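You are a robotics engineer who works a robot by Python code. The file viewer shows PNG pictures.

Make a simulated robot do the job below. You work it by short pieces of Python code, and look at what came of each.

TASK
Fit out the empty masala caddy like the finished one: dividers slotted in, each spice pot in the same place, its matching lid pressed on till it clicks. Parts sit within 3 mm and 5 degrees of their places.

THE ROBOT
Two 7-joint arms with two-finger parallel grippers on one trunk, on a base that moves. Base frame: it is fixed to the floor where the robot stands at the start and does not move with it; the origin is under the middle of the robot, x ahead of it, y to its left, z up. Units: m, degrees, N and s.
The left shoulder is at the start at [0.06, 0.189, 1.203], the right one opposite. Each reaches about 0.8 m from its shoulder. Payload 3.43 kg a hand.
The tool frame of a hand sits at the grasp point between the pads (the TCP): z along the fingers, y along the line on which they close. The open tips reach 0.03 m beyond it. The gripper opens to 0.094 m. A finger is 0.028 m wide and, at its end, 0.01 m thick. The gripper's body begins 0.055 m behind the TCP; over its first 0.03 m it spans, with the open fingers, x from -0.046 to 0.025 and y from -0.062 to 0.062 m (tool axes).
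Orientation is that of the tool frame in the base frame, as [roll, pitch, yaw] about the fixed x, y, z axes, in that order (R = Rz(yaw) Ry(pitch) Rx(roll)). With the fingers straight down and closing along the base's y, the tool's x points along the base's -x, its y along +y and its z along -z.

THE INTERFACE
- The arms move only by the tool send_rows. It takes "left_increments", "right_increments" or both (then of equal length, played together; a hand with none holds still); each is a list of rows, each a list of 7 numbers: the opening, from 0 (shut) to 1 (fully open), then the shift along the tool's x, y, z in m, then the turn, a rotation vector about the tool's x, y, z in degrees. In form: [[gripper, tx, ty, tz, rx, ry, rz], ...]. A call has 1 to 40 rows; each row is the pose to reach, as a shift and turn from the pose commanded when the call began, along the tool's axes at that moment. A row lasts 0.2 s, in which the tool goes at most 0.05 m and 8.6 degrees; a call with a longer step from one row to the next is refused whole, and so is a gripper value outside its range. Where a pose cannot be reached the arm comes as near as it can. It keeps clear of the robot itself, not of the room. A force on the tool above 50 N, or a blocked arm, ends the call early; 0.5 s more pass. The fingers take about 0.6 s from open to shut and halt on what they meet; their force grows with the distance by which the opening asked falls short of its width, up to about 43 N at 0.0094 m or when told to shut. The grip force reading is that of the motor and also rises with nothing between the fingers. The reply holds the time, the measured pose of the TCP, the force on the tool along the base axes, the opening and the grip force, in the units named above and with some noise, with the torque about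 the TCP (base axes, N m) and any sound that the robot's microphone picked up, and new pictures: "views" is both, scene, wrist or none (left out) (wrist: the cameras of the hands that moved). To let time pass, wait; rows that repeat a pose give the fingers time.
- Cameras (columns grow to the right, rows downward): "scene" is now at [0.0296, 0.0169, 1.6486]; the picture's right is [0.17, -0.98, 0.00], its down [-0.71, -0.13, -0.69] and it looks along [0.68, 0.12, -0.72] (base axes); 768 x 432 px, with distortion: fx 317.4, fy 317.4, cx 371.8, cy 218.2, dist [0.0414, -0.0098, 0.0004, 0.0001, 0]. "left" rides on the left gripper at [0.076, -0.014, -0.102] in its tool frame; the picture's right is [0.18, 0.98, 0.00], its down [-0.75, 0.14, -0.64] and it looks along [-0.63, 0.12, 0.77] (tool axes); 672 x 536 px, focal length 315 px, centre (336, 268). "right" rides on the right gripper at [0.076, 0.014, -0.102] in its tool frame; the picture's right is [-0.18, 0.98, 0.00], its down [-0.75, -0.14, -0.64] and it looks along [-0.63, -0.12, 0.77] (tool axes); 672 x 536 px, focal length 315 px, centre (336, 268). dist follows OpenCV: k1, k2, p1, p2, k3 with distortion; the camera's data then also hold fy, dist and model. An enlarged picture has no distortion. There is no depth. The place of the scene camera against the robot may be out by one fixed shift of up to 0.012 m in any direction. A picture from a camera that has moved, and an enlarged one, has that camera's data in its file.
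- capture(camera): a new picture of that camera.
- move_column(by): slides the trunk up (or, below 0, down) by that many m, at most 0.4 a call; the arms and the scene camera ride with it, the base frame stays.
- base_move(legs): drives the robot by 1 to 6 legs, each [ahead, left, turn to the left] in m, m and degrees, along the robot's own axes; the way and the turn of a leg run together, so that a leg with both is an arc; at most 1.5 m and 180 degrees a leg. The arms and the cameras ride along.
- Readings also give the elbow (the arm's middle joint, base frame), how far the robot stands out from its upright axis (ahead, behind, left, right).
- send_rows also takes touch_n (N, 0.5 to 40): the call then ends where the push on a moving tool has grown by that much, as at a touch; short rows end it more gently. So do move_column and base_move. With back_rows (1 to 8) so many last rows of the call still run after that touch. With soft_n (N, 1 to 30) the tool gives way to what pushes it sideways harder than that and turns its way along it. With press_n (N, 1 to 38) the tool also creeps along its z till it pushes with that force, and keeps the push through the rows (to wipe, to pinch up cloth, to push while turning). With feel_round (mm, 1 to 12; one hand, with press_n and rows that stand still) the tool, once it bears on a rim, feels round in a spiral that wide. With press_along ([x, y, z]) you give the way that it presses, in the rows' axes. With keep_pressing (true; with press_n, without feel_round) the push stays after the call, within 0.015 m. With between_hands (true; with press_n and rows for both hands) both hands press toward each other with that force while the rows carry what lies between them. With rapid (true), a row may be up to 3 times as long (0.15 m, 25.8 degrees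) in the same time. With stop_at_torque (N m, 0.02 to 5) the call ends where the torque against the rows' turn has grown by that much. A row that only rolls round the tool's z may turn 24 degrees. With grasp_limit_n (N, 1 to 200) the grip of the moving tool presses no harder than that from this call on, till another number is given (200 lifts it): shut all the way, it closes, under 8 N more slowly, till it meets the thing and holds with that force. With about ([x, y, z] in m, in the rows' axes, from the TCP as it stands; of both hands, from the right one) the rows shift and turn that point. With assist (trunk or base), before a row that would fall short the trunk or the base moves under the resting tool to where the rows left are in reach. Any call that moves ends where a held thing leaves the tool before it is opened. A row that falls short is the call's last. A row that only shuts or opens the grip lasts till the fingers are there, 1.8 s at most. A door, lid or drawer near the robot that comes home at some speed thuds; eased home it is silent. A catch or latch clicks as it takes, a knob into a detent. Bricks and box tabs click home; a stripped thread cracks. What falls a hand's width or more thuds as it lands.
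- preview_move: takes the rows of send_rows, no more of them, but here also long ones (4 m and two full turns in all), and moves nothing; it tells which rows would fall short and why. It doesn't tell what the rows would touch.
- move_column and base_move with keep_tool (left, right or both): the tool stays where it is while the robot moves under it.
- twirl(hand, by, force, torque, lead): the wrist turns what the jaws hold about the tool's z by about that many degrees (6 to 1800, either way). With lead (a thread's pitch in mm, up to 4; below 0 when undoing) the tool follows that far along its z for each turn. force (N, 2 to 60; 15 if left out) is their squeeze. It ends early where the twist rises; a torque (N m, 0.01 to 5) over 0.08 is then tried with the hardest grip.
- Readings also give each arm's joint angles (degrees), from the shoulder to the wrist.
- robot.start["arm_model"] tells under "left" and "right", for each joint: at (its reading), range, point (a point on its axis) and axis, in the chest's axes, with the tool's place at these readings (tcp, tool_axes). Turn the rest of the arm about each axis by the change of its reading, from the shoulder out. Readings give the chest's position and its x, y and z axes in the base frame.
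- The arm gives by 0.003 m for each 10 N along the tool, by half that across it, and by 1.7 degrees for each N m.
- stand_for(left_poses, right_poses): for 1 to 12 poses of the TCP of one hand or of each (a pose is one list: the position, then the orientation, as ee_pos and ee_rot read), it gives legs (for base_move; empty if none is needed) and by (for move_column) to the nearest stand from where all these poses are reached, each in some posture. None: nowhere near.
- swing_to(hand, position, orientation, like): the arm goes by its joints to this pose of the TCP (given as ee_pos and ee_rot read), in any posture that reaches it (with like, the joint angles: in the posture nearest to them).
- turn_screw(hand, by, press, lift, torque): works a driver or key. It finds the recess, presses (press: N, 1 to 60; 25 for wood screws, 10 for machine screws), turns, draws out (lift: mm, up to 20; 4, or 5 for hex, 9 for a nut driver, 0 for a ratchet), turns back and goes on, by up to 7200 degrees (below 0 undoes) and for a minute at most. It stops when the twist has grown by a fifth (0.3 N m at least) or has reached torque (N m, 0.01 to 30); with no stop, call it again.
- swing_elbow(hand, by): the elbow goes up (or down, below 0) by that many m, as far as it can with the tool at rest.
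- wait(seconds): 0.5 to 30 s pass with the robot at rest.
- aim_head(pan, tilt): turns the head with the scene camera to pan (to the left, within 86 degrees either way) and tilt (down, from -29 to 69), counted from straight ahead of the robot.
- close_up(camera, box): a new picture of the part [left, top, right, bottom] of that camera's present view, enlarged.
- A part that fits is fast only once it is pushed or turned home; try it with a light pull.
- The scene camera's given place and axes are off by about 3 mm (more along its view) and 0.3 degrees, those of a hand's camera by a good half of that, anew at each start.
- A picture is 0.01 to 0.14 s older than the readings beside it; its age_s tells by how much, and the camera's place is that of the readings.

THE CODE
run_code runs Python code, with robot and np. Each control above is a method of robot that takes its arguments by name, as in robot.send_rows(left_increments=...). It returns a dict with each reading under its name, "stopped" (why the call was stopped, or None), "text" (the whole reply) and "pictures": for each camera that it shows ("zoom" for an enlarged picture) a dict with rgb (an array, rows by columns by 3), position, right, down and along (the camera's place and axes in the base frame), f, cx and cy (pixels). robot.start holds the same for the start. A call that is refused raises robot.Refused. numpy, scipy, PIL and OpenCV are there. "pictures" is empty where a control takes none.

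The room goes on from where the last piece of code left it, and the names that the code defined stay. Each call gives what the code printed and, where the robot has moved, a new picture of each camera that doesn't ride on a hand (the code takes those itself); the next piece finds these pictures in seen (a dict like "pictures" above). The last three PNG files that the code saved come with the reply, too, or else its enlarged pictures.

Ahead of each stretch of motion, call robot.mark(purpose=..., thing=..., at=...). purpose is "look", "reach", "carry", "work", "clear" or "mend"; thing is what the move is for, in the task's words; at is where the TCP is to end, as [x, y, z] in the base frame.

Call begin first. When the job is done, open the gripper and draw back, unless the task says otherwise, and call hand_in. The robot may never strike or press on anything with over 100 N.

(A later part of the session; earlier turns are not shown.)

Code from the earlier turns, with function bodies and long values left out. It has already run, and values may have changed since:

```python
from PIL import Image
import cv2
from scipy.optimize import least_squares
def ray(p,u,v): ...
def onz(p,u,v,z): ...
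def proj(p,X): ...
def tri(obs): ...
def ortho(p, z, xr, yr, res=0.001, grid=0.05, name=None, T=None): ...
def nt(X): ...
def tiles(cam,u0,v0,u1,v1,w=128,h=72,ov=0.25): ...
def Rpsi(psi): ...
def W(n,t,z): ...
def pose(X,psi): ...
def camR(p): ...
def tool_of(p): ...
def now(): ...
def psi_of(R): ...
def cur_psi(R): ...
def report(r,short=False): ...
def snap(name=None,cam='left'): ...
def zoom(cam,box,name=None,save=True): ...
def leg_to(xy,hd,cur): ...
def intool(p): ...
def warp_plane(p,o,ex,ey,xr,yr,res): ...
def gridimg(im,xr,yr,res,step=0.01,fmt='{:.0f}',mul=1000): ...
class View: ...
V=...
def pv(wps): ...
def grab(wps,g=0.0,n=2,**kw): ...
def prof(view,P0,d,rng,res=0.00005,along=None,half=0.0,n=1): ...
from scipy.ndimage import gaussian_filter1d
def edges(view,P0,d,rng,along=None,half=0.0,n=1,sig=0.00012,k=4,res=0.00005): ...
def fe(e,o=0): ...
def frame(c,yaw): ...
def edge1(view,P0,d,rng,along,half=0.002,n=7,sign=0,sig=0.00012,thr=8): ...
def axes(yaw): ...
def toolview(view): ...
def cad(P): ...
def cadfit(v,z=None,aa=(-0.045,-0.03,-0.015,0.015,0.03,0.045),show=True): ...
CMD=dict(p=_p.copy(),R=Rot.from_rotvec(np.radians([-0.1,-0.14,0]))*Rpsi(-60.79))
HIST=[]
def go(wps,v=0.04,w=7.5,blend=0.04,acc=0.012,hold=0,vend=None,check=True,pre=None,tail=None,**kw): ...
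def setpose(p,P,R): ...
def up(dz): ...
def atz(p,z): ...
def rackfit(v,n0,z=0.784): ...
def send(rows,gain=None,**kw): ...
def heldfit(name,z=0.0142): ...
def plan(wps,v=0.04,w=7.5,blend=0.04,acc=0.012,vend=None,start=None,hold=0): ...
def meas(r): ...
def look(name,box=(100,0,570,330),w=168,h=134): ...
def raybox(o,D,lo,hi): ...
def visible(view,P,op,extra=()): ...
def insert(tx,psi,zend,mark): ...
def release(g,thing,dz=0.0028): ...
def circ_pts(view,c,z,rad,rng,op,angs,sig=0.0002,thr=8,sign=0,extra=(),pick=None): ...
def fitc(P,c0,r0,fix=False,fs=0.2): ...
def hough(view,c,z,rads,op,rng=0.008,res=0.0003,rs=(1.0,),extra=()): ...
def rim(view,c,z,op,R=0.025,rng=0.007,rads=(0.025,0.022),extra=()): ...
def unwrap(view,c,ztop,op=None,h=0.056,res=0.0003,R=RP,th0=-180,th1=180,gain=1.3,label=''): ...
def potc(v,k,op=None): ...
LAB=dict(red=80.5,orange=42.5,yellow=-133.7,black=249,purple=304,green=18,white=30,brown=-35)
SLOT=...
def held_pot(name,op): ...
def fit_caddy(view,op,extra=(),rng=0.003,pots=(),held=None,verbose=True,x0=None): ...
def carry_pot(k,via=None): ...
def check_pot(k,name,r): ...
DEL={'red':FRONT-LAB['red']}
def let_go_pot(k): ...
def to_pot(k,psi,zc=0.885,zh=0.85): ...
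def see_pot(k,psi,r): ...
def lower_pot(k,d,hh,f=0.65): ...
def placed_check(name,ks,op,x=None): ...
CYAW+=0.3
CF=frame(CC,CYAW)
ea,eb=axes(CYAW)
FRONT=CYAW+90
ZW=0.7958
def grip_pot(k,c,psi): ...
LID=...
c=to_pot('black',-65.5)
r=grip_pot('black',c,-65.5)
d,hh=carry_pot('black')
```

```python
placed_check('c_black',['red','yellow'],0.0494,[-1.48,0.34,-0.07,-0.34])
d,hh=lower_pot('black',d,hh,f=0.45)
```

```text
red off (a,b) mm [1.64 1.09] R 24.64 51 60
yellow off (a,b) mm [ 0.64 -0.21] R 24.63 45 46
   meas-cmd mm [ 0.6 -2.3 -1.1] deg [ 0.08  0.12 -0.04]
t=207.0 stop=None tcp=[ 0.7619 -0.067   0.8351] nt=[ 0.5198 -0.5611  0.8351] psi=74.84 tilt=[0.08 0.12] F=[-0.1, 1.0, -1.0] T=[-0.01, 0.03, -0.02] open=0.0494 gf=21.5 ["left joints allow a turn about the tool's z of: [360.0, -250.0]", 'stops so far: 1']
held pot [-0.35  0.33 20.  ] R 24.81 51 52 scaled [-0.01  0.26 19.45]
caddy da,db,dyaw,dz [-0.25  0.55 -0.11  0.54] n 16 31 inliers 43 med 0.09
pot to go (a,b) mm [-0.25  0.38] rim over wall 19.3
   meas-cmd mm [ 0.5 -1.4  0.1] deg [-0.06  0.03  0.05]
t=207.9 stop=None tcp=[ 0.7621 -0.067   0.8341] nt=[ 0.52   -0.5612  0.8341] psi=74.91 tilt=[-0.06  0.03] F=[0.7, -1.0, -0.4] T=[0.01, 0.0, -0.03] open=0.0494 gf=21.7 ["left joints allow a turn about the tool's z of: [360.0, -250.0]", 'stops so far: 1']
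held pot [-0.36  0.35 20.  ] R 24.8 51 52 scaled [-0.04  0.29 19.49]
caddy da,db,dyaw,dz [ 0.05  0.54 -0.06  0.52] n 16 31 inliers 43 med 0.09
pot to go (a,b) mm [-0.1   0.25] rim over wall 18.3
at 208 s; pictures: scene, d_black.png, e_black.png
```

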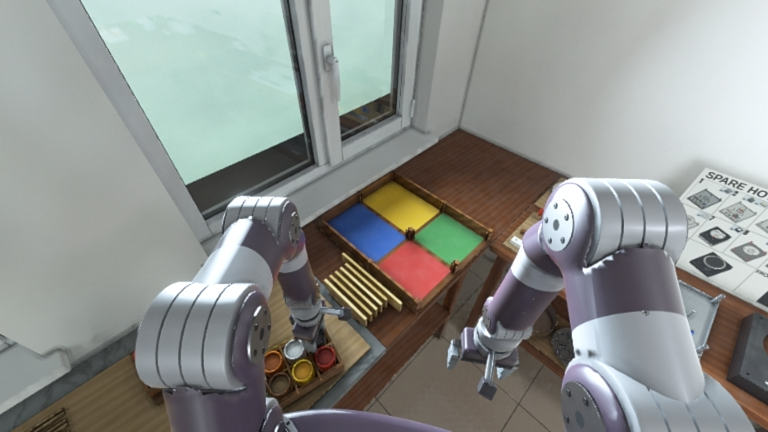

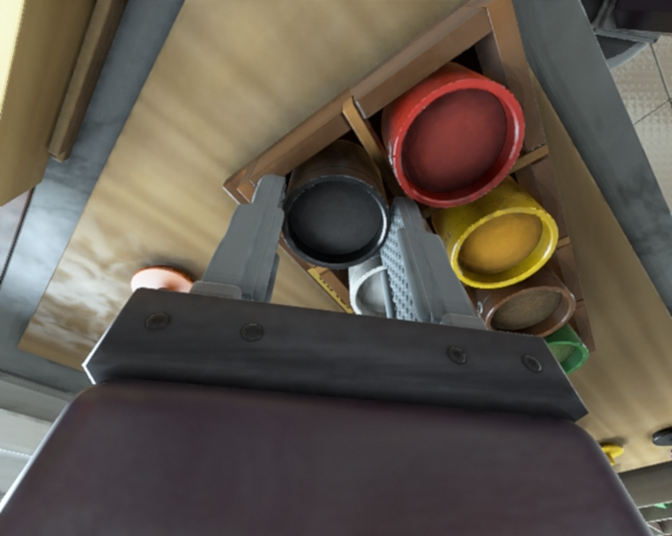

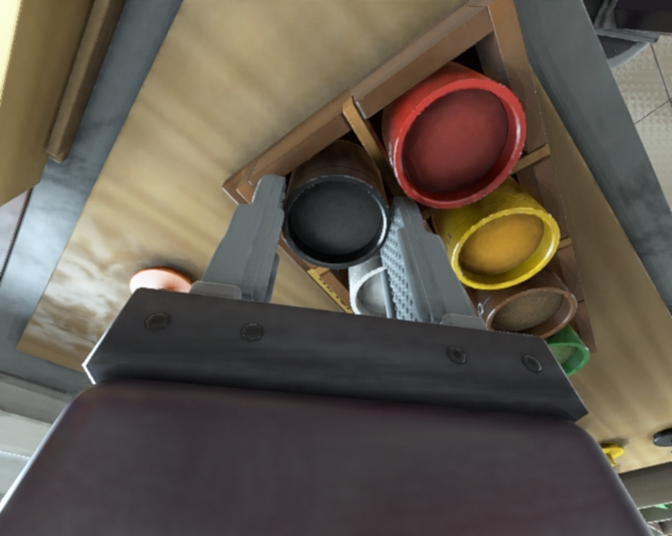

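```python
LID.update(orange=W(0.675,-0.592,0.7645),brown=W(0.812,-0.481,0.7645),white=W(0.597,0.097,0.7645))
let_go_pot('black')
def to_lid(k,psi,zc=0.885,zh=0.822,g0=None):
    t=atz(LID[k],zh)
    robot.mark(purpose='reach',thing=k+' lid',at=atz(t,0.7955).tolist())
    r=go([(atz(CMD['p'],zc),None,g0,0.025),(atz(t,zc),psi,0.33),(t,psi,0.33,0.02)],blend=[(0.025,0.07),(0.07,0.045)],hold=1,acc=0.011)
    v=look('pl_'+k,(200,60,480,330))
    return r
r=to_lid('orange',75)
v=V['pl_orange']
Image.fromarray(np.hstack([v.top(z,LID['orange'],75-90,(-0.036,0.036),(-0.036,0.036),0.00012) for z in(0.7645,0.779)])).save('lids.png')
V['sB']=View(tiles('scene',235,300,370,425),'scene'); zoom('scene',[235,305,360,420],'sBz');
```

```text
meas-cmd mm [ 0.3 -1.  -0.2] deg [-0.05  0.08  0.04]
t=208.7 stop=None tcp=[ 0.762  -0.067   0.8343] nt=[ 0.5199 -0.5611  0.8343] psi=74.92 tilt=[-0.05  0.08] F=[0.1, 0.2, 0.3] T=[0.01, -0.03, -0.02] open=0.0556 gf=0.1 ["left joints allow a turn about the tool's z of: [360.0, -250.0]", 'stops so far: 1']
   meas-cmd mm [ 2.1 -0.2 -0.6] deg [-0.25 -0.22 -0.08]
t=211.5 stop=None tcp=[0.8999 0.014  0.8214] nt=[ 0.6764 -0.5936  0.8214] psi=74.92 tilt=[-0.25 -0.22] F=[0.4, 0.1, 0.0] T=[0.01, 0.03, -0.01] open=0.0314 gf=0.0 ["left joints allow a turn about the tool's z of: [240.0, -100.0]", 'stops so far: 1']
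at 211 s; pictures: scene, pl_orange.png, lids.png, sBz.png
```

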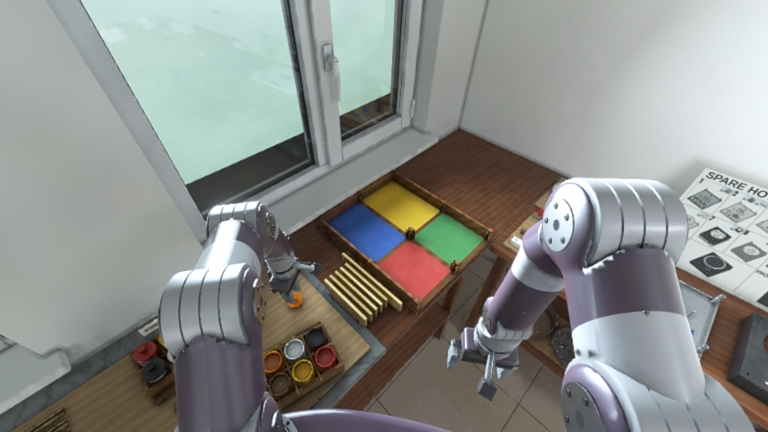

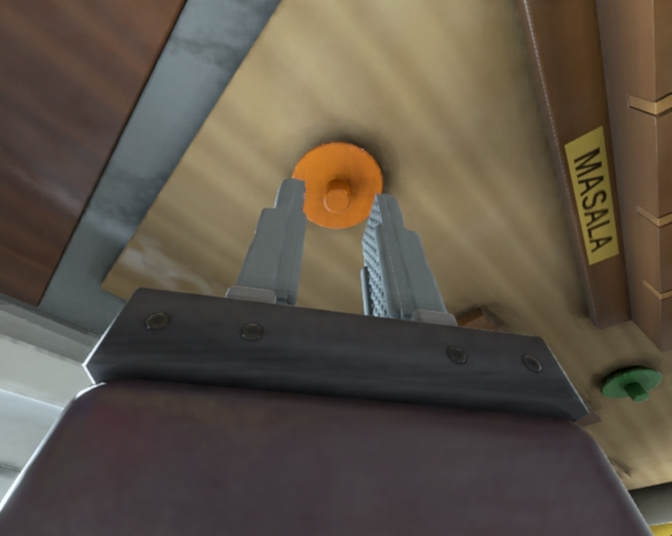

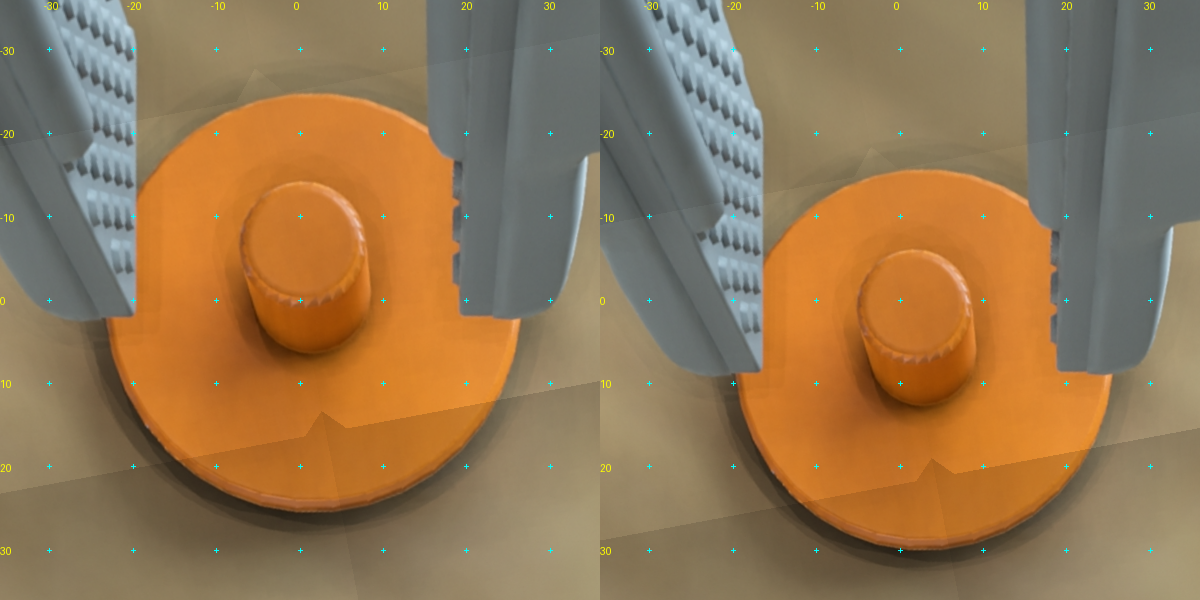

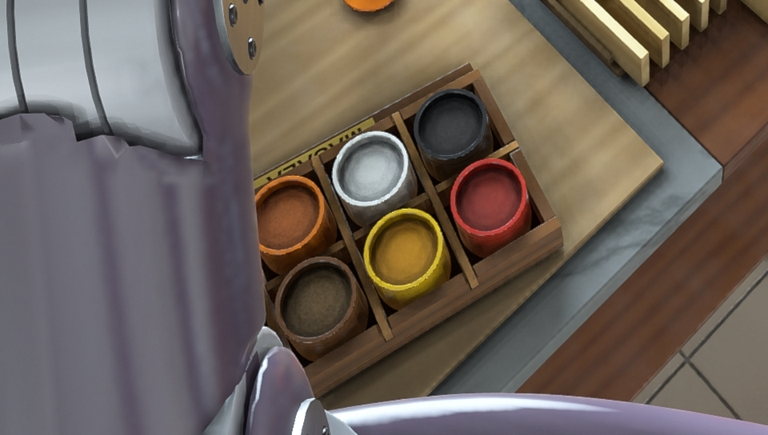

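```python
RL=0.0248;TH=0.002
def lidfit(view,c0,op,rng=0.005,near_only=False,zprior=0.003,extra=(),verbose=True,sig=0.0002,R=RL):
    """silhouette fit of a lid's disc; returns the centre of its top"""
    cam=np.array(view.p[-1]['position']); c0=np.array(c0,float)
    def model(c,th):
        d=np.stack([np.cos(th),np.sin(th),0*th],-1); P=c+R*d
        near=((cam-P)[:,:2]*d[:,:2]).sum(1)>0
        P[near,2]-=TH
        return cam+(P-cam)*((c0[2]-cam[2])/(P[:,2]-cam[2]))[:,None],d,near
    th=np.radians(np.arange(0,360,4.0)); P,D,near=model(c0,th)
    ok=visible(view,P+D*0.002,op,extra)&visible(view,P-D*0.0015,op,extra)
    if near_only:
        u=cam-c0;u[2]=0;u/=np.linalg.norm(u); ok&=(D@u)>-0.05
    th=th[ok];P=P[ok];D=D[ok]; G=[]
    for p_,d in zip(P,D):
        s,im=prof(view,p_,d,rng+0.002,0.0001,[-d[1],d[0],0],0.0008,5)
        G.append(None if s is None else np.minimum(np.linalg.norm(gaussian_filter1d(im,2.5,axis=0,order=1),axis=1),8))
    k=[g is not None for g in G]; th=th[k];P=P[k];D=D[k];G=np.array([g for g in G if g is not None]); s0=-(rng+0.002)
    best=(-1,)
    for dx in np.arange(-rng,rng,0.0002):
        for dy in np.arange(-rng,rng,0.0002):
            for dr in(-0.0004,0,0.0004):
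                i=np.clip(np.round((D[:,0]*dx+D[:,1]*dy+dr-s0)/0.0001).astype(int),0,G.shape[1]-1); t=G[np.arange(len(i)),i].sum()
                if t>best[0]: best=(t,dx,dy,dr)
    M=[]
    for p_,d in zip(P,D):
        q=p_+np.array([best[1],best[2],0])+best[3]*d
        e=edge1(view,q,d,0.0009,[-d[1],d[0],0],0.0008,5,sig=sig,thr=5)
        if e: M.append(q+d*e[0])
    M=np.array(M)
    def res(x):
        c=c0+x/1000
        d=M-c; d[:,2]=0; d/=np.linalg.norm(d,axis=1)[:,None]; nr=((cam-M)[:,:2]*d[:,:2]).sum(1)>0
        Q=cam+(M-cam)*((c[2]-TH*nr-cam[2])/(M[:,2]-cam[2]))[:,None]
        return np.r_[(np.linalg.norm((Q-c)[:,:2],axis=1)-R)*1000,x[2]/(zprior*1000)*0.5]
    x=least_squares(res,[best[1]*1000,best[2]*1000,0],loss='soft_l1',f_scale=0.15).x; x=least_squares(res,x,loss='cauchy',f_scale=0.15).x
    rr=res(x)[:-1]
    if verbose: print('  lidfit d',x.round(2),'inl',(abs(rr)<0.3).sum(),len(rr),len(th),'med',np.median(abs(rr)).round(2))
    return c0+x/1000
for nm,k,op in [('pl_orange','orange',.0314),('c_white','orange',.05),('b1','orange',.062),('g_black','orange',.05),('p_black','brown',.0675),('g_black','brown',.05),('p_red','white',.068),('g_orange','white',.05),('p_green','yellow',.068),('p_brown','yellow',.068),('g_white','red',.05),('h2','red',.025),('h1','purple',.025),('h0','purple',.094),('h0','black',.094),('h1','black',.025),('h18','green',.005),('c_brown','green',.05)]:
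    try: c=lidfit(V[nm],atz(LID[k],0.7635),op,rng=0.007,verbose=False); print(nm,k,(nt(c)*1000).round(1))
    except Exception as e: print(nm,k,'fail',e)
cl=lidfit(V['pl_orange'],atz(LID['orange'],0.7635),0.0314)
```

```text
pl_orange orange [ 675.8 -593.2  764.5]
c_white orange [ 675.7 -592.8  763.7]
b1 orange [ 675.8 -592.2  764.3]
g_black orange [ 672.6 -594.5  762. ]
p_black brown [ 815.9 -486.7  762.6]
g_black brown [ 815.7 -485.2  766. ]
p_red white [597.5  97.9 763.4]
g_orange white [597.5  96.5 764.6]
p_green yellow [557.6   2.9 764.6]
p_brown yellow [559.3   0.6 763.3]
g_white red [571.5 -95.  760.6]
h2 red [577.7 -93.1 764.6]
h1 purple [469.5  94.5 760.1]
h0 purple [471.7  95.2 761.4]
h0 black [475.   13.7 763.4]
h1 black [473.2  12.7 760.6]
h18 green [ 630.3 -252.3  762.1]
c_brown green [ 630.  -249.2  763.5]
  lidfit d [ 1.38 -0.37  1.04] inl 50 56 56 med 0.04
at 211 s; pictures: none, as the robot has not moved
```

```python
LID.update(brown=W(0.8158,-0.486,0.764),white=W(0.5975,0.0972,0.764),yellow=W(0.558,0.0018,0.764),red=W(0.577,-0.0925,0.764),purple=W(0.4705,0.095,0.764),black=W(0.474,0.0135,0.764),green=W(0.630,-0.250,0.764))
HL={}
def held_lid(name,op,c0=(0.001,0.0002,0.032)):
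    v=V[name]; tp,tR=v.tool
    # a level copy of the view, so that the lid is square to the tool
    R0=Rpsi(0); vv=View([setpose(p,np.array([0,0,1.0]),R0) for p in v.p],'left')
    c=lidfit(vv,np.array([0,0,1.0])+R0.apply(c0),op,rng=0.003,near_only=False,zprior=0.002,extra=[([-0.009,-0.009,0.017],[0.011,0.009,0.031])],verbose=True)
    h=R0.inv().apply(c-[0,0,1.0]); print('held lid (tool) mm',(h*1000).round(2)); return h
def grip_lid(k,c):
    psi=cur_psi(CMD['R']); t=c-Rpsi(psi).apply([0.001,0.0002,0]); t[2]=c[2]+0.032
    p,R0=now(); t=t+(CMD['p']-p); t[:2]=CMD['p'][:2]+(t[:2]-CMD['p'][:2])*0.6
    robot.mark(purpose='reach',thing=k+' lid',at=t.tolist())
    r=go([(atz(t,CMD['p'][2]-0.008),psi,0.31),(t,psi,0.28)],v=0.01,acc=0.005,blend=0.008,tail=[0.28,0.0,0.0])
    look('gl_'+k,(230,90,450,290),w=134,h=107); HL[k]=held_lid('gl_'+k,r['left_opening']); return r
r=grip_lid('orange',cl)
zoom('left',[250,110,430,254],'glz');
```

```text
meas-cmd mm [-2.4 -1.9  0.7] deg [ 0.26 -0.07 -0.11]
t=213.4 stop=None tcp=[0.897  0.0126 0.7974] nt=[ 0.6734 -0.5927  0.7974] psi=74.84 tilt=[ 0.26 -0.07] F=[-0.4, -0.1, 1.4] T=[0.0, 0.0, 0.01] open=0.0123 gf=42.9 ["left joints allow a turn about the tool's z of: [240.0, -100.0]", 'stops so far: 1']
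  lidfit d [ 2.02  0.04 -0.51] inl 29 30 30 med 0.04
held lid (tool) mm [-1.02  0.24 32.51]
at 213 s; pictures: scene, gl_orange.png, glz.png
```

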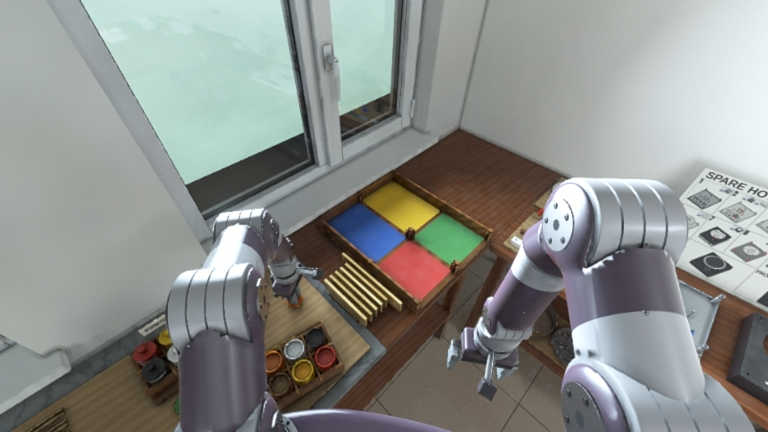

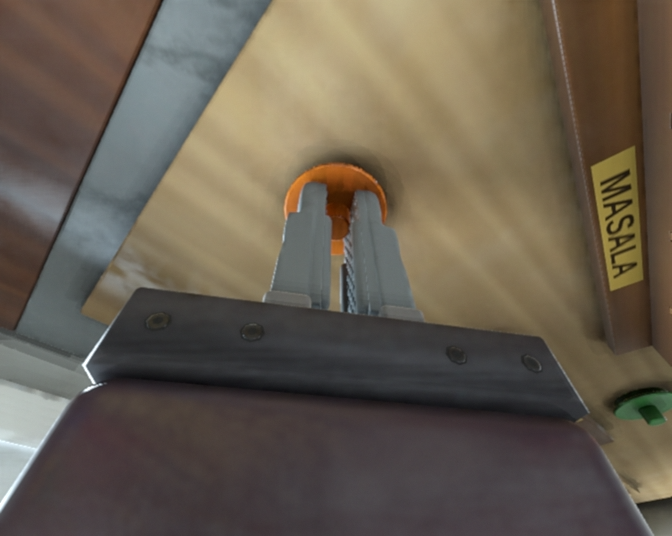

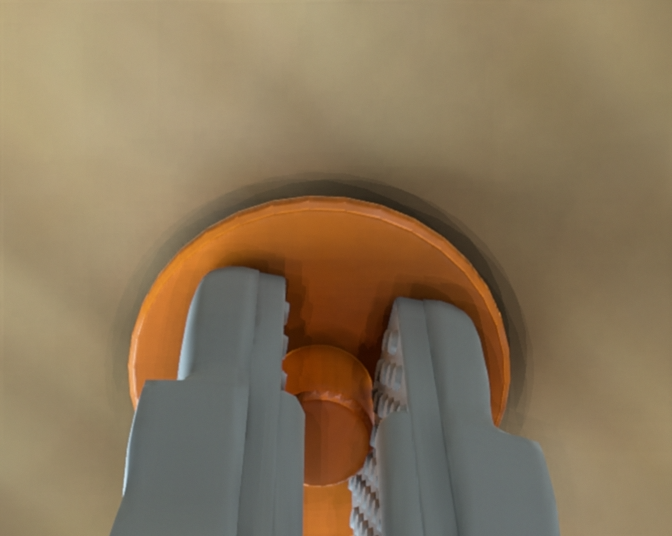

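```python
RIMH=0.018
POFF={k:np.zeros(2) for k in SLOT}; POFF.update(orange=np.array([1.0,0.1]),red=np.array([1.2,0.8]),brown=np.array([0.3,0.8]),green=np.array([0.4,0.7]),white=np.array([0.8,-0.2]),purple=np.array([0.9,-0.6]),yellow=np.array([0.2,-0.4]))
LIDDED=set()
def pot_at(k,x=np.zeros(4)): return frame(CF(x[0]/1000,x[1]/1000,0),CYAW+x[2])(SLOT[k][0]+POFF[k][0]/1000,SLOT[k][1]+POFF[k][1]/1000,ZW+x[3]/1000+RIMH)
def pots_occ(): return [(CF(*SLOT[k],0),0.817 if k in LIDDED else 0.814) for k in SLOT]
def rim_under(v,c0,lidc,op,rng=0.002):
    cam=np.array(v.p[-1]['position']); c=np.array(c0); out=None
    for rg in (rng,0.0008):
        M=[];Rr=[]
        for th in np.radians(np.arange(0,360,4.0)):
            d=np.array([np.cos(th),np.sin(th),0]); P=c+0.0246*d
            if not visible(v,[P+0.002*d,P-0.002*d],op).all(): continue
            hid=False
            for zz,rr in ((lidc[2],0.0256),(lidc[2]-0.0025,0.0256),(lidc[2]-0.008,0.0225)):
                for PP in (P-0.0012*d,P+0.0012*d):
                    if zz>=PP[2]-0.001 and np.linalg.norm((cam+(PP-cam)*(zz-cam[2])/(PP[2]-cam[2])-lidc)[:2])<rr: hid=True
            if hid: continue
            e=edge1(v,P,d,min(rg,0.0014),[-d[1],d[0],0],0.0008,5,sig=0.0002,thr=5)
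            if e: M.append(P+d*e[0])
        if len(M)<8: return None
        x,ni,n=fitc(np.array(M),c,0.0247,fix=True); c=np.array([x[0],x[1],c[2]])
    return c,ni,n
def check_lid(k,name,r,upd=False,pic=True):
    v=look(name,(0,0,670,345)); op=r['left_opening']
    h=held_lid(name,op,HL[k]); tp,tR=v.tool; lc=tp+tR.apply(HL[k])
    x=fit_caddy(v,op,pots=pots_occ(),held=(HL[k],0.008))
    g=pot_at(k,x); ru=rim_under(v,g,lc,op)
    if ru is not None:
        e=ru[0]-g; print('rim seen vs expected (a,b) mm',(np.array([e@ea,e@eb])*1000).round(2),ru[1:])
        if upd and ru[1]>=20: POFF[k]=POFF[k]+np.array([e@ea,e@eb])*1000; g=pot_at(k,x)
    d=g-lc; hh=-d[2]; d[2]=0; print('lid to go (a,b) mm',(np.array([d@ea,d@eb])*1000).round(2),'lid top over rim',round(hh*1000,1),'POFF',POFF[k].round(2))
    if pic:
        im=v.top(g[2],g,cur_psi(tR)-90,(-0.04,0.04),(-0.045,0.035),0.00012,gain=1.3,grid=False).copy()
        for th in np.radians(np.arange(0,360,10)): cv2.circle(im,(int(round((0.04+0.0247*np.cos(th))/0.00012)),int(round((0.035-0.0247*np.sin(th))/0.00012))),1,(0,255,255),-1)
        Image.fromarray(im).save('under.png')
    return d,hh
def carry_lid(k,psi=None,zc=0.895):
    psi=cur_psi(CMD['R']) if psi is None else psi
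    t=pot_at(k)-Rpsi(psi).apply(HL[k]); t[2]+=0.026
    robot.mark(purpose='carry',thing=k+' lid',at=atz(t,0.849).tolist())
    r=go([(atz(CMD['p'],zc),None,None,0.03),(atz(t,zc),psi,None),(t,psi,None,0.015)],blend=[(0.04,0.06),(0.07,0.02)],hold=1,acc=0.011)
    return check_lid(k,'cl_'+k,r,upd=True)
d,hh=carry_lid('orange')
```

```text
meas-cmd mm [-2.9 -0.6  2.2] deg [ 0.2  -0.05  0.07]
t=216.5 stop=None tcp=[0.701  0.0333 0.8745] nt=[ 0.542  -0.4458  0.8745] psi=74.98 tilt=[ 0.2  -0.05] F=[0.2, -0.7, 0.2] T=[0.0, -0.03, -0.02] open=0.0122 gf=43.3 ["left joints allow a turn about the tool's z of: [360.0, -280.0]", 'stops so far: 1']
  lidfit d [-0.08 -0.12  0.1 ] inl 25 27 27 med 0.03
held lid (tool) mm [-0.94  0.12 32.41]
caddy da,db,dyaw,dz [ 0.93 -0.72 -0.02  0.23] n 20 42 inliers 57 med 0.1
rim seen vs expected (a,b) mm [ 0.11 -0.25] (np.int64(38), 40)
lid to go (a,b) mm [2.02 1.74] lid top over rim 27.9 POFF [ 1.11 -0.15]
at 217 s; pictures: scene, cl_orange.png, under.png
```

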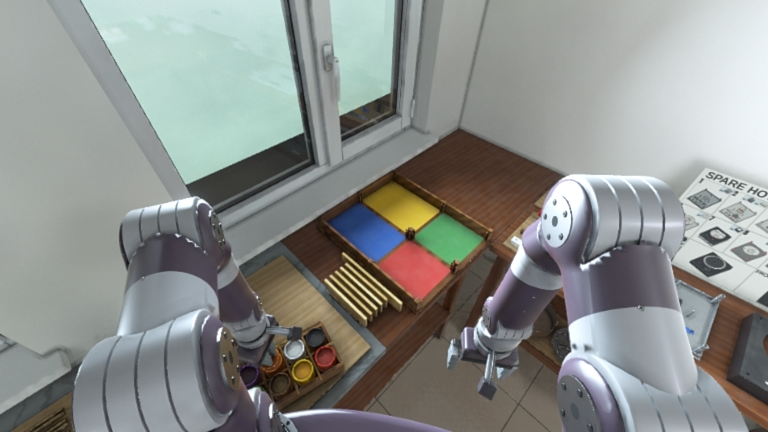

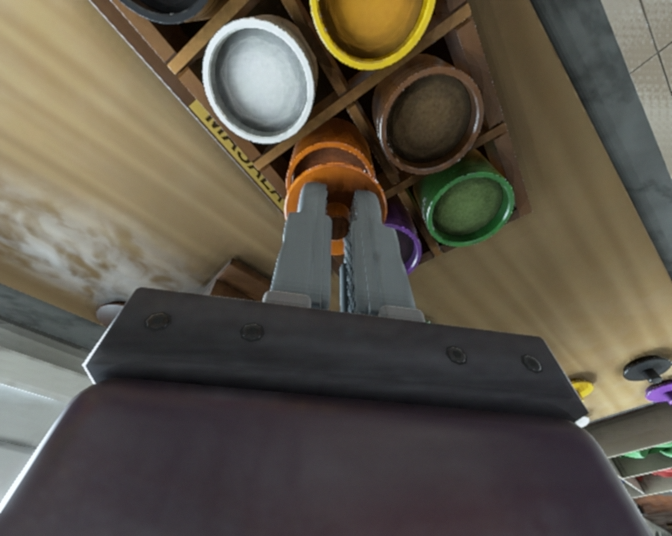

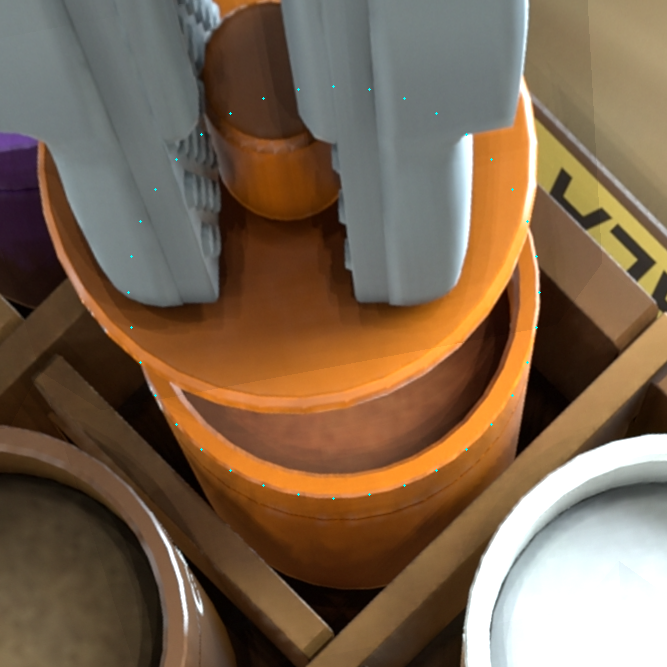

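```python
def near_lid(k,d,hh,f=0.5):
    c=CMD['p']+d*f; ze=c[2]-(hh-0.011)
    robot.mark(purpose='carry',thing=k+' lid',at=atz(c,ze-0.008).tolist())
    r=go([(atz(c,c[2]-0.004),None,None),(atz(c,ze),None,None)],v=0.006,acc=0.003,blend=0.003,hold=1)
    return check_lid(k,'dl_'+k,r)
d,hh=near_lid('orange',d,hh)
```

```text
meas-cmd mm [ 0.6  1.9 -1.1] deg [ 0.25 -0.06 -0.04]
t=217.9 stop=None tcp=[0.7029 0.0348 0.8564] nt=[ 0.5444 -0.446   0.8564] psi=74.92 tilt=[ 0.25 -0.06] F=[0.3, -0.2, -0.1] T=[-0.02, 0.05, -0.02] open=0.0122 gf=43.3 ["left joints allow a turn about the tool's z of: [360.0, -280.0]", 'stops so far: 1']
  lidfit d [-0.07 -0.1   0.09] inl 27 27 27 med 0.02
held lid (tool) mm [-0.95  0.14 32.42]
caddy da,db,dyaw,dz [ 0.22  0.17 -0.07 -0.07] n 17 42 inliers 53 med 0.11
rim seen vs expected (a,b) mm [ 0.09 -0.01] (np.int64(21), 29)
lid to go (a,b) mm [1.7  0.24] lid top over rim 10.2 POFF [ 1.11 -0.15]
at 218 s; pictures: scene, dl_orange.png, under.png
```

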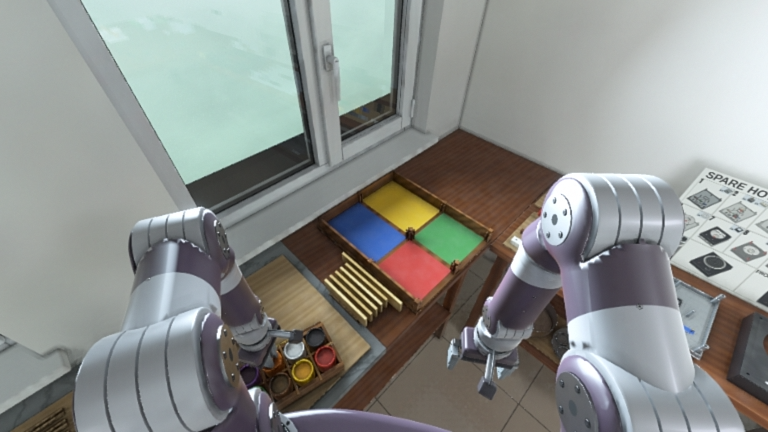

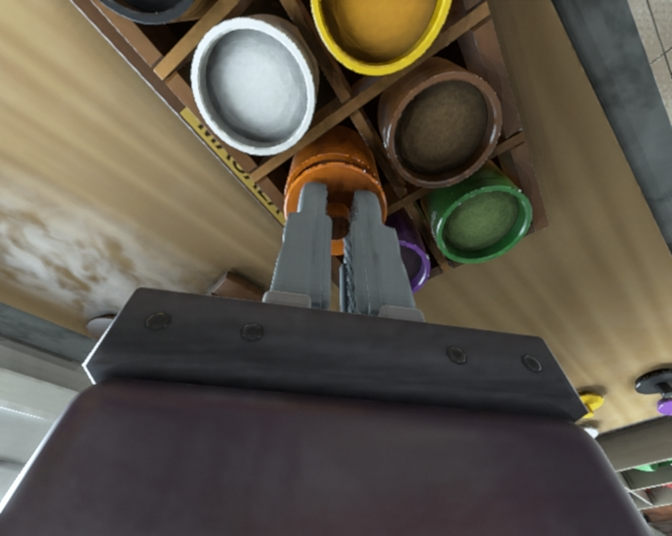

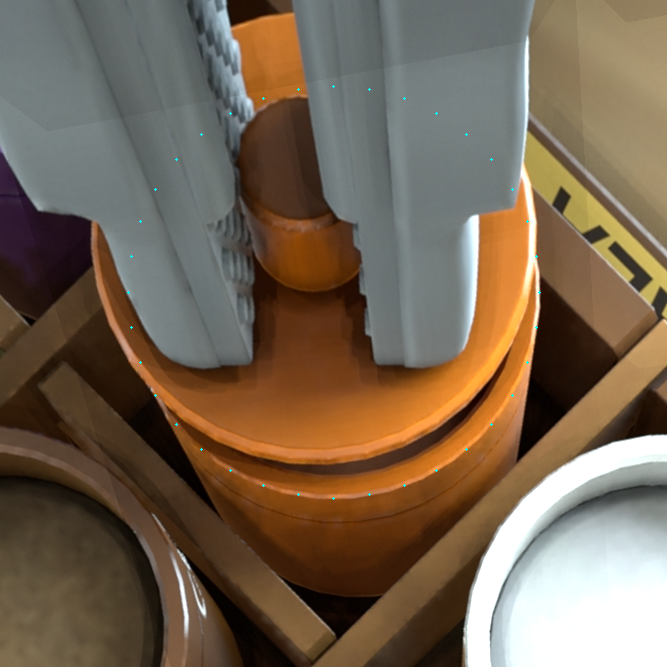

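```python
c=CMD['p']+d*0.95
robot.mark(purpose='carry',thing='orange lid',at=atz(c,c[2]-0.007).tolist())
r=go([(c,None,None),(atz(c,c[2]-0.007),None,None)],v=0.0015,acc=0.002,blend=0.0005,hold=2,touch_n=3)
d,hh=check_lid('orange','el_orange',r)
```

```text
meas-cmd mm [ 2.1 -1.1  0. ] deg [-0.3   0.07  0.01]
t=219.7 stop=None tcp=[0.7055 0.0311 0.8502] nt=[ 0.5438 -0.4504  0.8502] psi=74.96 tilt=[-0.3   0.07] F=[-0.7, 1.2, 0.5] T=[0.03, 0.0, -0.01] open=0.0122 gf=42.8 ["left joints allow a turn about the tool's z of: [360.0, -280.0]", 'stops so far: 1']
  lidfit d [-0.69 -0.2   3.28] inl 24 27 27 med 0.05
held lid (tool) mm [-0.34  0.04 29.23]
caddy da,db,dyaw,dz [ 1.26 -0.99 -0.06  0.35] n 14 39 inliers 47 med 0.1
lid to go (a,b) mm [-1.96 -1.17] lid top over rim 3.5 POFF [ 1.11 -0.15]
at 220 s; pictures: scene, el_orange.png, under.png
```

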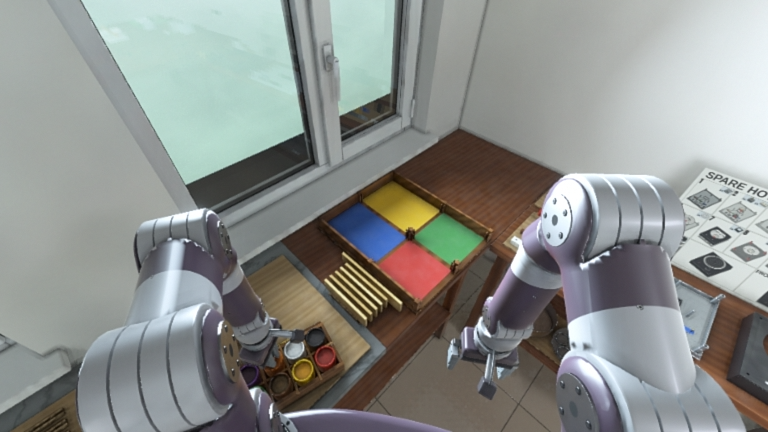

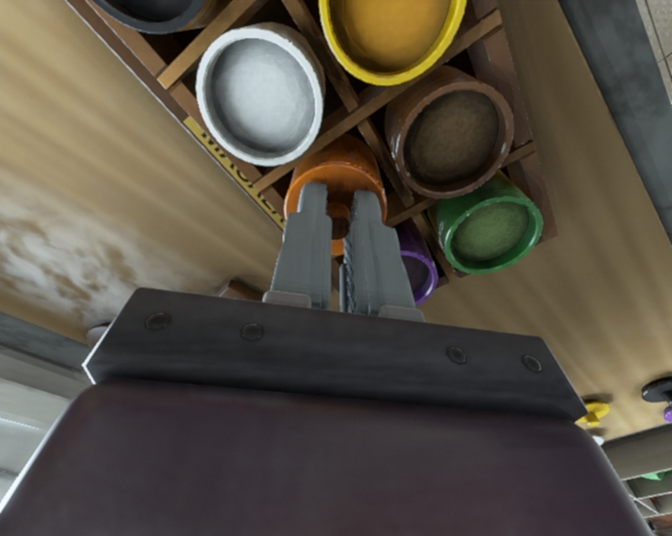

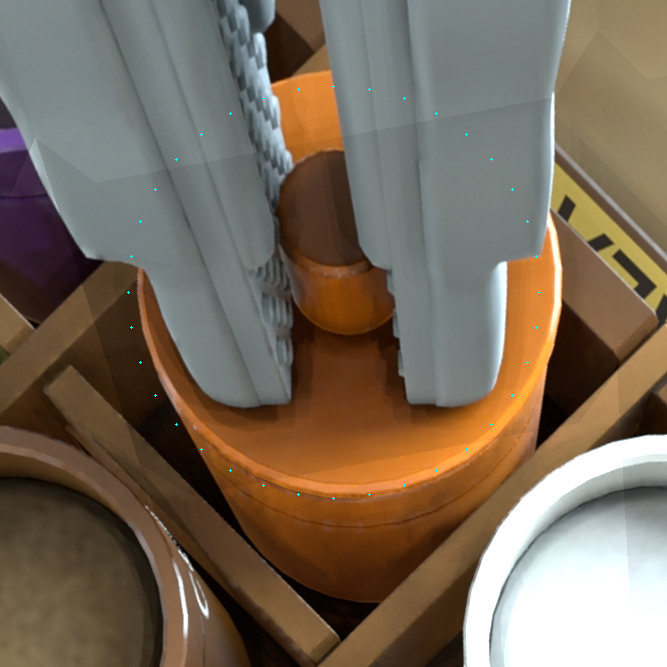

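```python
c=CMD['p']+(-0.0024*ea-0.0008*eb)
robot.mark(purpose='work',thing='orange lid',at=atz(c,c[2]-0.001).tolist())
r=go([(c,None,None,0.0012),(atz(c,c[2]-0.006),None,None)],v=0.0018,acc=0.002,blend=0.0004,hold=2)
print(r['text'].split('left joints')[0][:420]); print([k for k in r if k not in robot.start])
d,hh=check_lid('orange','fl_orange',r)
```

```text
meas-cmd mm [1.8 0.3 5.1] deg [-0.38 -0.01 -0.05]
t=221.4 stop=None tcp=[0.7039 0.0338 0.8493] nt=[ 0.5445 -0.4474  0.8493] psi=74.90 tilt=[-0.38 -0.01] F=[-1.2, -2.2, 14.2] T=[-0.19, -0.03, 0.0] open=0.0122 gf=42.9 ["left joints allow a turn about the tool's z of: [360.0, -280.0]", 'heard: snap', 'stops so far: 1']
time_s: 221.4
left_ee_pos: [0.7047, 0.035, 0.8482]
left_ee_rot: [-179.9, -0.3, -105.1]
left_wrist_force: [-1.2, -2.2, 14.2]
left_mean force: [-0.84, -2.36, 14.22]
left_wrist_torque: [-0.19, -0.03, 0.0]
left_opening: 0.0122
left_grip_force: 42.9
left_joint angles: [31.2, 11.4, 76.7, 86.7, 5.2, 5.4, 50.4]
left_elbow: [0.6504, 0.0161, 1.3202]
right_ee_pos: [0.6452, -0.4372, 0.9351]
right_ee_rot: [-180.0, -0.1, 168.1]
ri
['left_mean force', 'right_mean force', "left joints allow a turn about the tool's z of", 'heard', 'stops so far']
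  lidfit d [ 0.2  -0.09  1.03] inl 24 27 27 med 0.04
held lid (tool) mm [-1.23  0.15 31.48]
caddy da,db,dyaw,dz [-0.27 -0.   -0.11  1.18] n 18 41 inliers 55 med 0.12
lid to go (a,b) mm [-0.39 -0.16] lid top over rim 1.8 POFF [ 1.11 -0.15]
at 221 s; pictures: scene, fl_orange.png, under.png
```

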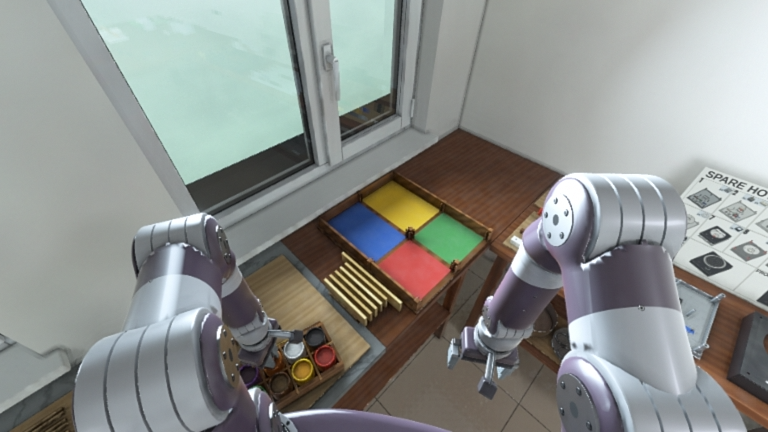

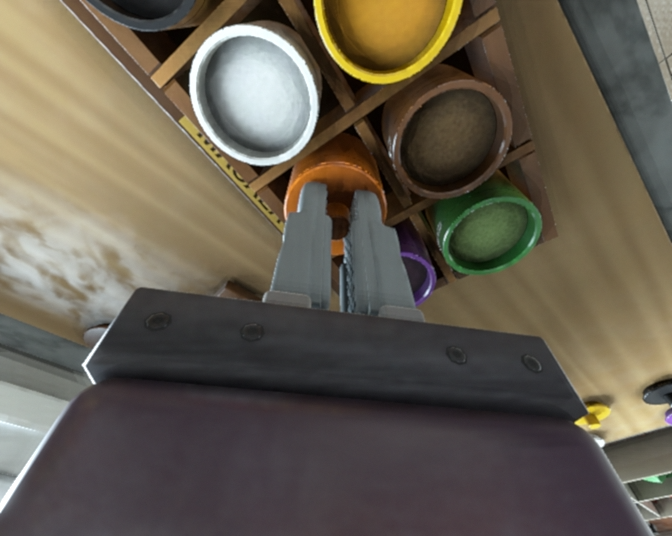

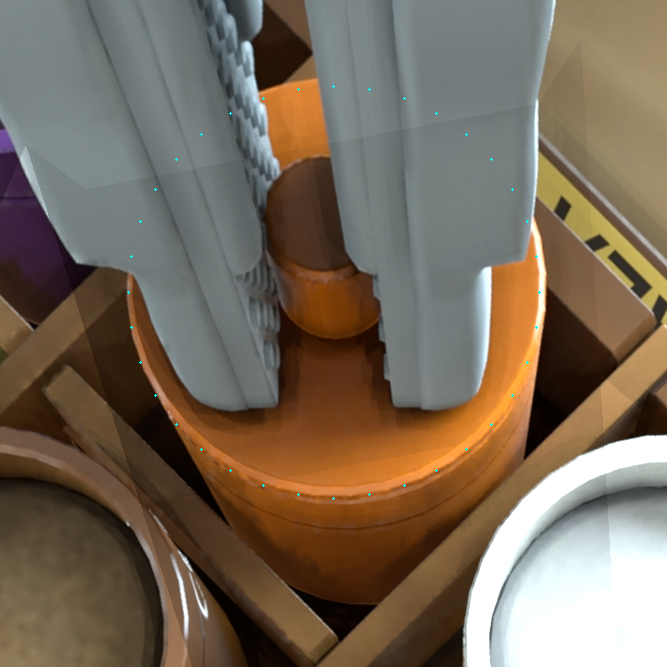

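```python
def side_strip(name,k):
    v=V[name];tp,tR=v.tool; lc=tp+tR.apply(HL[k]); ps=cur_psi(tR)
    return unwrap(v,lc,lc[2],res=0.0001,th0=ps+190-60,th1=ps+190+60,h=0.022,gain=1.3,label=name)
def pull_lid(k,dz=0.0075):
    robot.mark(purpose='work',thing=k+' lid',at=up(dz).tolist())
    r=go([(up(dz),None,None)],v=0.003,acc=0.003,hold=2)
    d,hh=check_lid(k,'ul_'+k,r,pic=False); print('mean force',r.get('left_mean force'))
    Image.fromarray(np.hstack([side_strip(n_+k,k)[:245,:515] for n_ in('dl_','fl_','ul_')])).save('side.png')
    return d,hh
d,hh=pull_lid('orange')
```

```text
meas-cmd mm [ 2.   1.7 -0.5] deg [-0.24  0.04  0.02]
t=222.5 stop=None tcp=[0.7041 0.0353 0.8512] nt=[ 0.5457 -0.4464  0.8512] psi=74.97 tilt=[-0.24  0.04] F=[-0.2, 0.0, -1.5] T=[-0.02, -0.01, -0.04] open=0.0122 gf=42.8 ["left joints allow a turn about the tool's z of: [360.0, -280.0]", 'stops so far: 1']
  lidfit d [ 0.42 -0.06  0.47] inl 24 26 27 med 0.02
held lid (tool) mm [-1.44  0.18 32.03]
caddy da,db,dyaw,dz [-0.5   1.71 -0.01  0.82] n 17 44 inliers 52 med 0.12
lid to go (a,b) mm [0.59 0.59] lid top over rim 4.0 POFF [ 1.11 -0.15]
mean force [-0.26, -0.17, -0.96]
at 223 s; pictures: scene, ul_orange.png, side.png
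```

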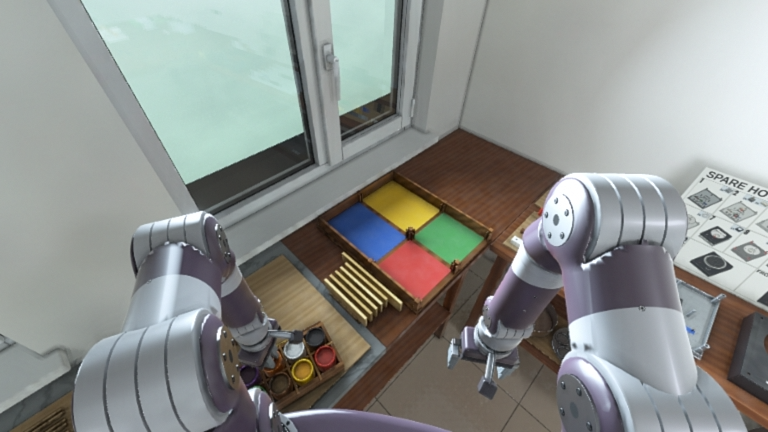

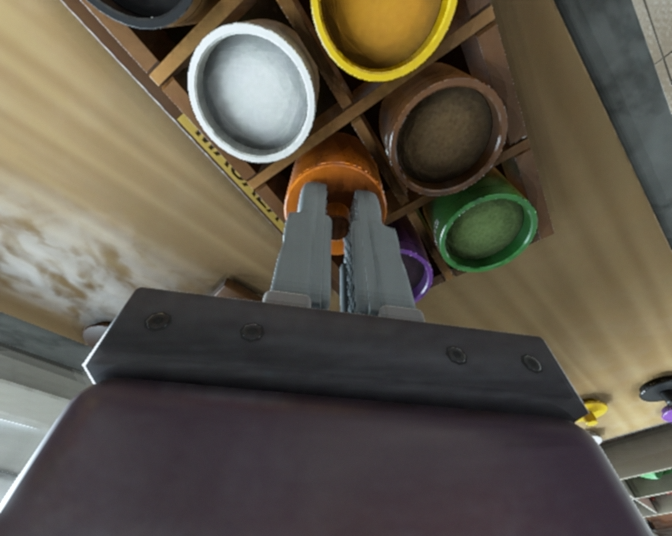

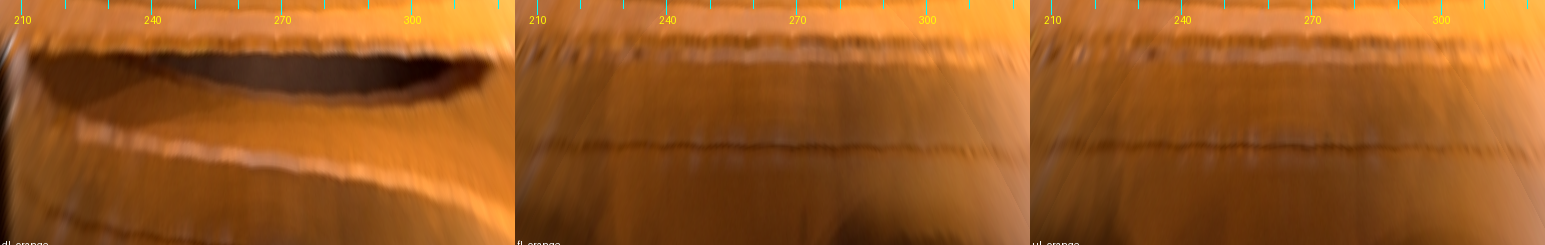

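```python
def setdown_lid(k,d,hh):
    off=POFF[k]/1000-np.array([d@ea,d@eb]); print('pot offset now mm',(off*1000).round(2))
    corr=-(off[0]*ea+off[1]*eb)*0.7 if np.linalg.norm(off)>0.001 else np.zeros(3)
    c=CMD['p']+corr; dz=hh-0.0018+0.0004
    robot.mark(purpose='carry',thing=k+' spice pot with its lid',at=atz(c,c[2]-dz).tolist())
    r=go([(c-[0,0,dz],None,None)],v=0.002,acc=0.002,hold=1)
    d,hh=check_lid(k,'sl_'+k,r,pic=False); POFF[k]=POFF[k]-np.array([d@ea,d@eb])*1000; print('pot offset mm',POFF[k].round(2))
    return np.linalg.norm(POFF[k])
def let_go_lid(k):
    LIDDED.add(k)
    robot.mark(purpose='clear',thing=k+' lid',at=up(0.0005).tolist())
    return go([(up(0.0005),None,0.24)],hold=1)
e=setdown_lid('orange',d,hh)
assert e<2.0
let_go_lid('orange')
r=to_lid('brown',115,zc=0.89,zh=0.825)
cl=lidfit(V['pl_brown'],LID['brown'],r['left_opening']); print(nt(cl))
```

```text
pot offset now mm [ 0.52 -0.74]
   meas-cmd mm [ 1.6 -0.4 -0.5] deg [-0.29  0.11 -0.07]
t=223.2 stop=None tcp=[0.7043 0.0336 0.8484] nt=[ 0.5447 -0.4478  0.8484] psi=74.88 tilt=[-0.29  0.11] F=[-1.1, -0.5, -1.6] T=[-0.03, 0.0, 0.03] open=0.0122 gf=42.8 ["left joints allow a turn about the tool's z of: [360.0, -280.0]", 'stops so far: 1']
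  lidfit d [ 0.05 -0.12  1.44] inl 24 26 27 med 0.03
held lid (tool) mm [-1.08  0.12 31.07]
caddy da,db,dyaw,dz [ 1.4   0.47 -0.13 -0.05] n 14 41 inliers 50 med 0.12
lid to go (a,b) mm [0.97 0.12] lid top over rim 2.1 POFF [ 1.11 -0.15]
pot offset mm [ 0.13 -0.27]
   meas-cmd mm [ 0.9  0.9 -0.4] deg [ 0.17  0.18 -0.02]
t=223.7 stop=None tcp=[0.704  0.0348 0.8489] nt=[ 0.5453 -0.4467  0.8489] psi=74.91 tilt=[0.17 0.18] F=[1.1, 0.7, -0.4] T=[0.02, -0.02, 0.02] open=0.0224 gf=0.1 ["left joints allow a turn about the tool's z of: [360.0, -280.0]", 'stops so far: 1']
   meas-cmd mm [-1.9  1.1 -0.5] deg [ 0.18 -0.1  -0.3 ]
t=227.5 stop=None tcp=[0.929  0.1883 0.8245] nt=[ 0.8151 -0.4839  0.8245] psi=114.70 tilt=[ 0.18 -0.1 ] F=[-0.1, 0.4, -0.8] T=[0.03, -0.02, 0.02] open=0.0314 gf=0.2 ["left joints allow a turn about the tool's z of: [260.0, -80.0]", 'stops so far: 1']
  lidfit d [0.03 0.3  1.07] inl 58 60 60 med 0.02
[ 0.816  -0.4858  0.7651]
at 227 s; pictures: scene, sl_orange.png, pl_brown.png
```

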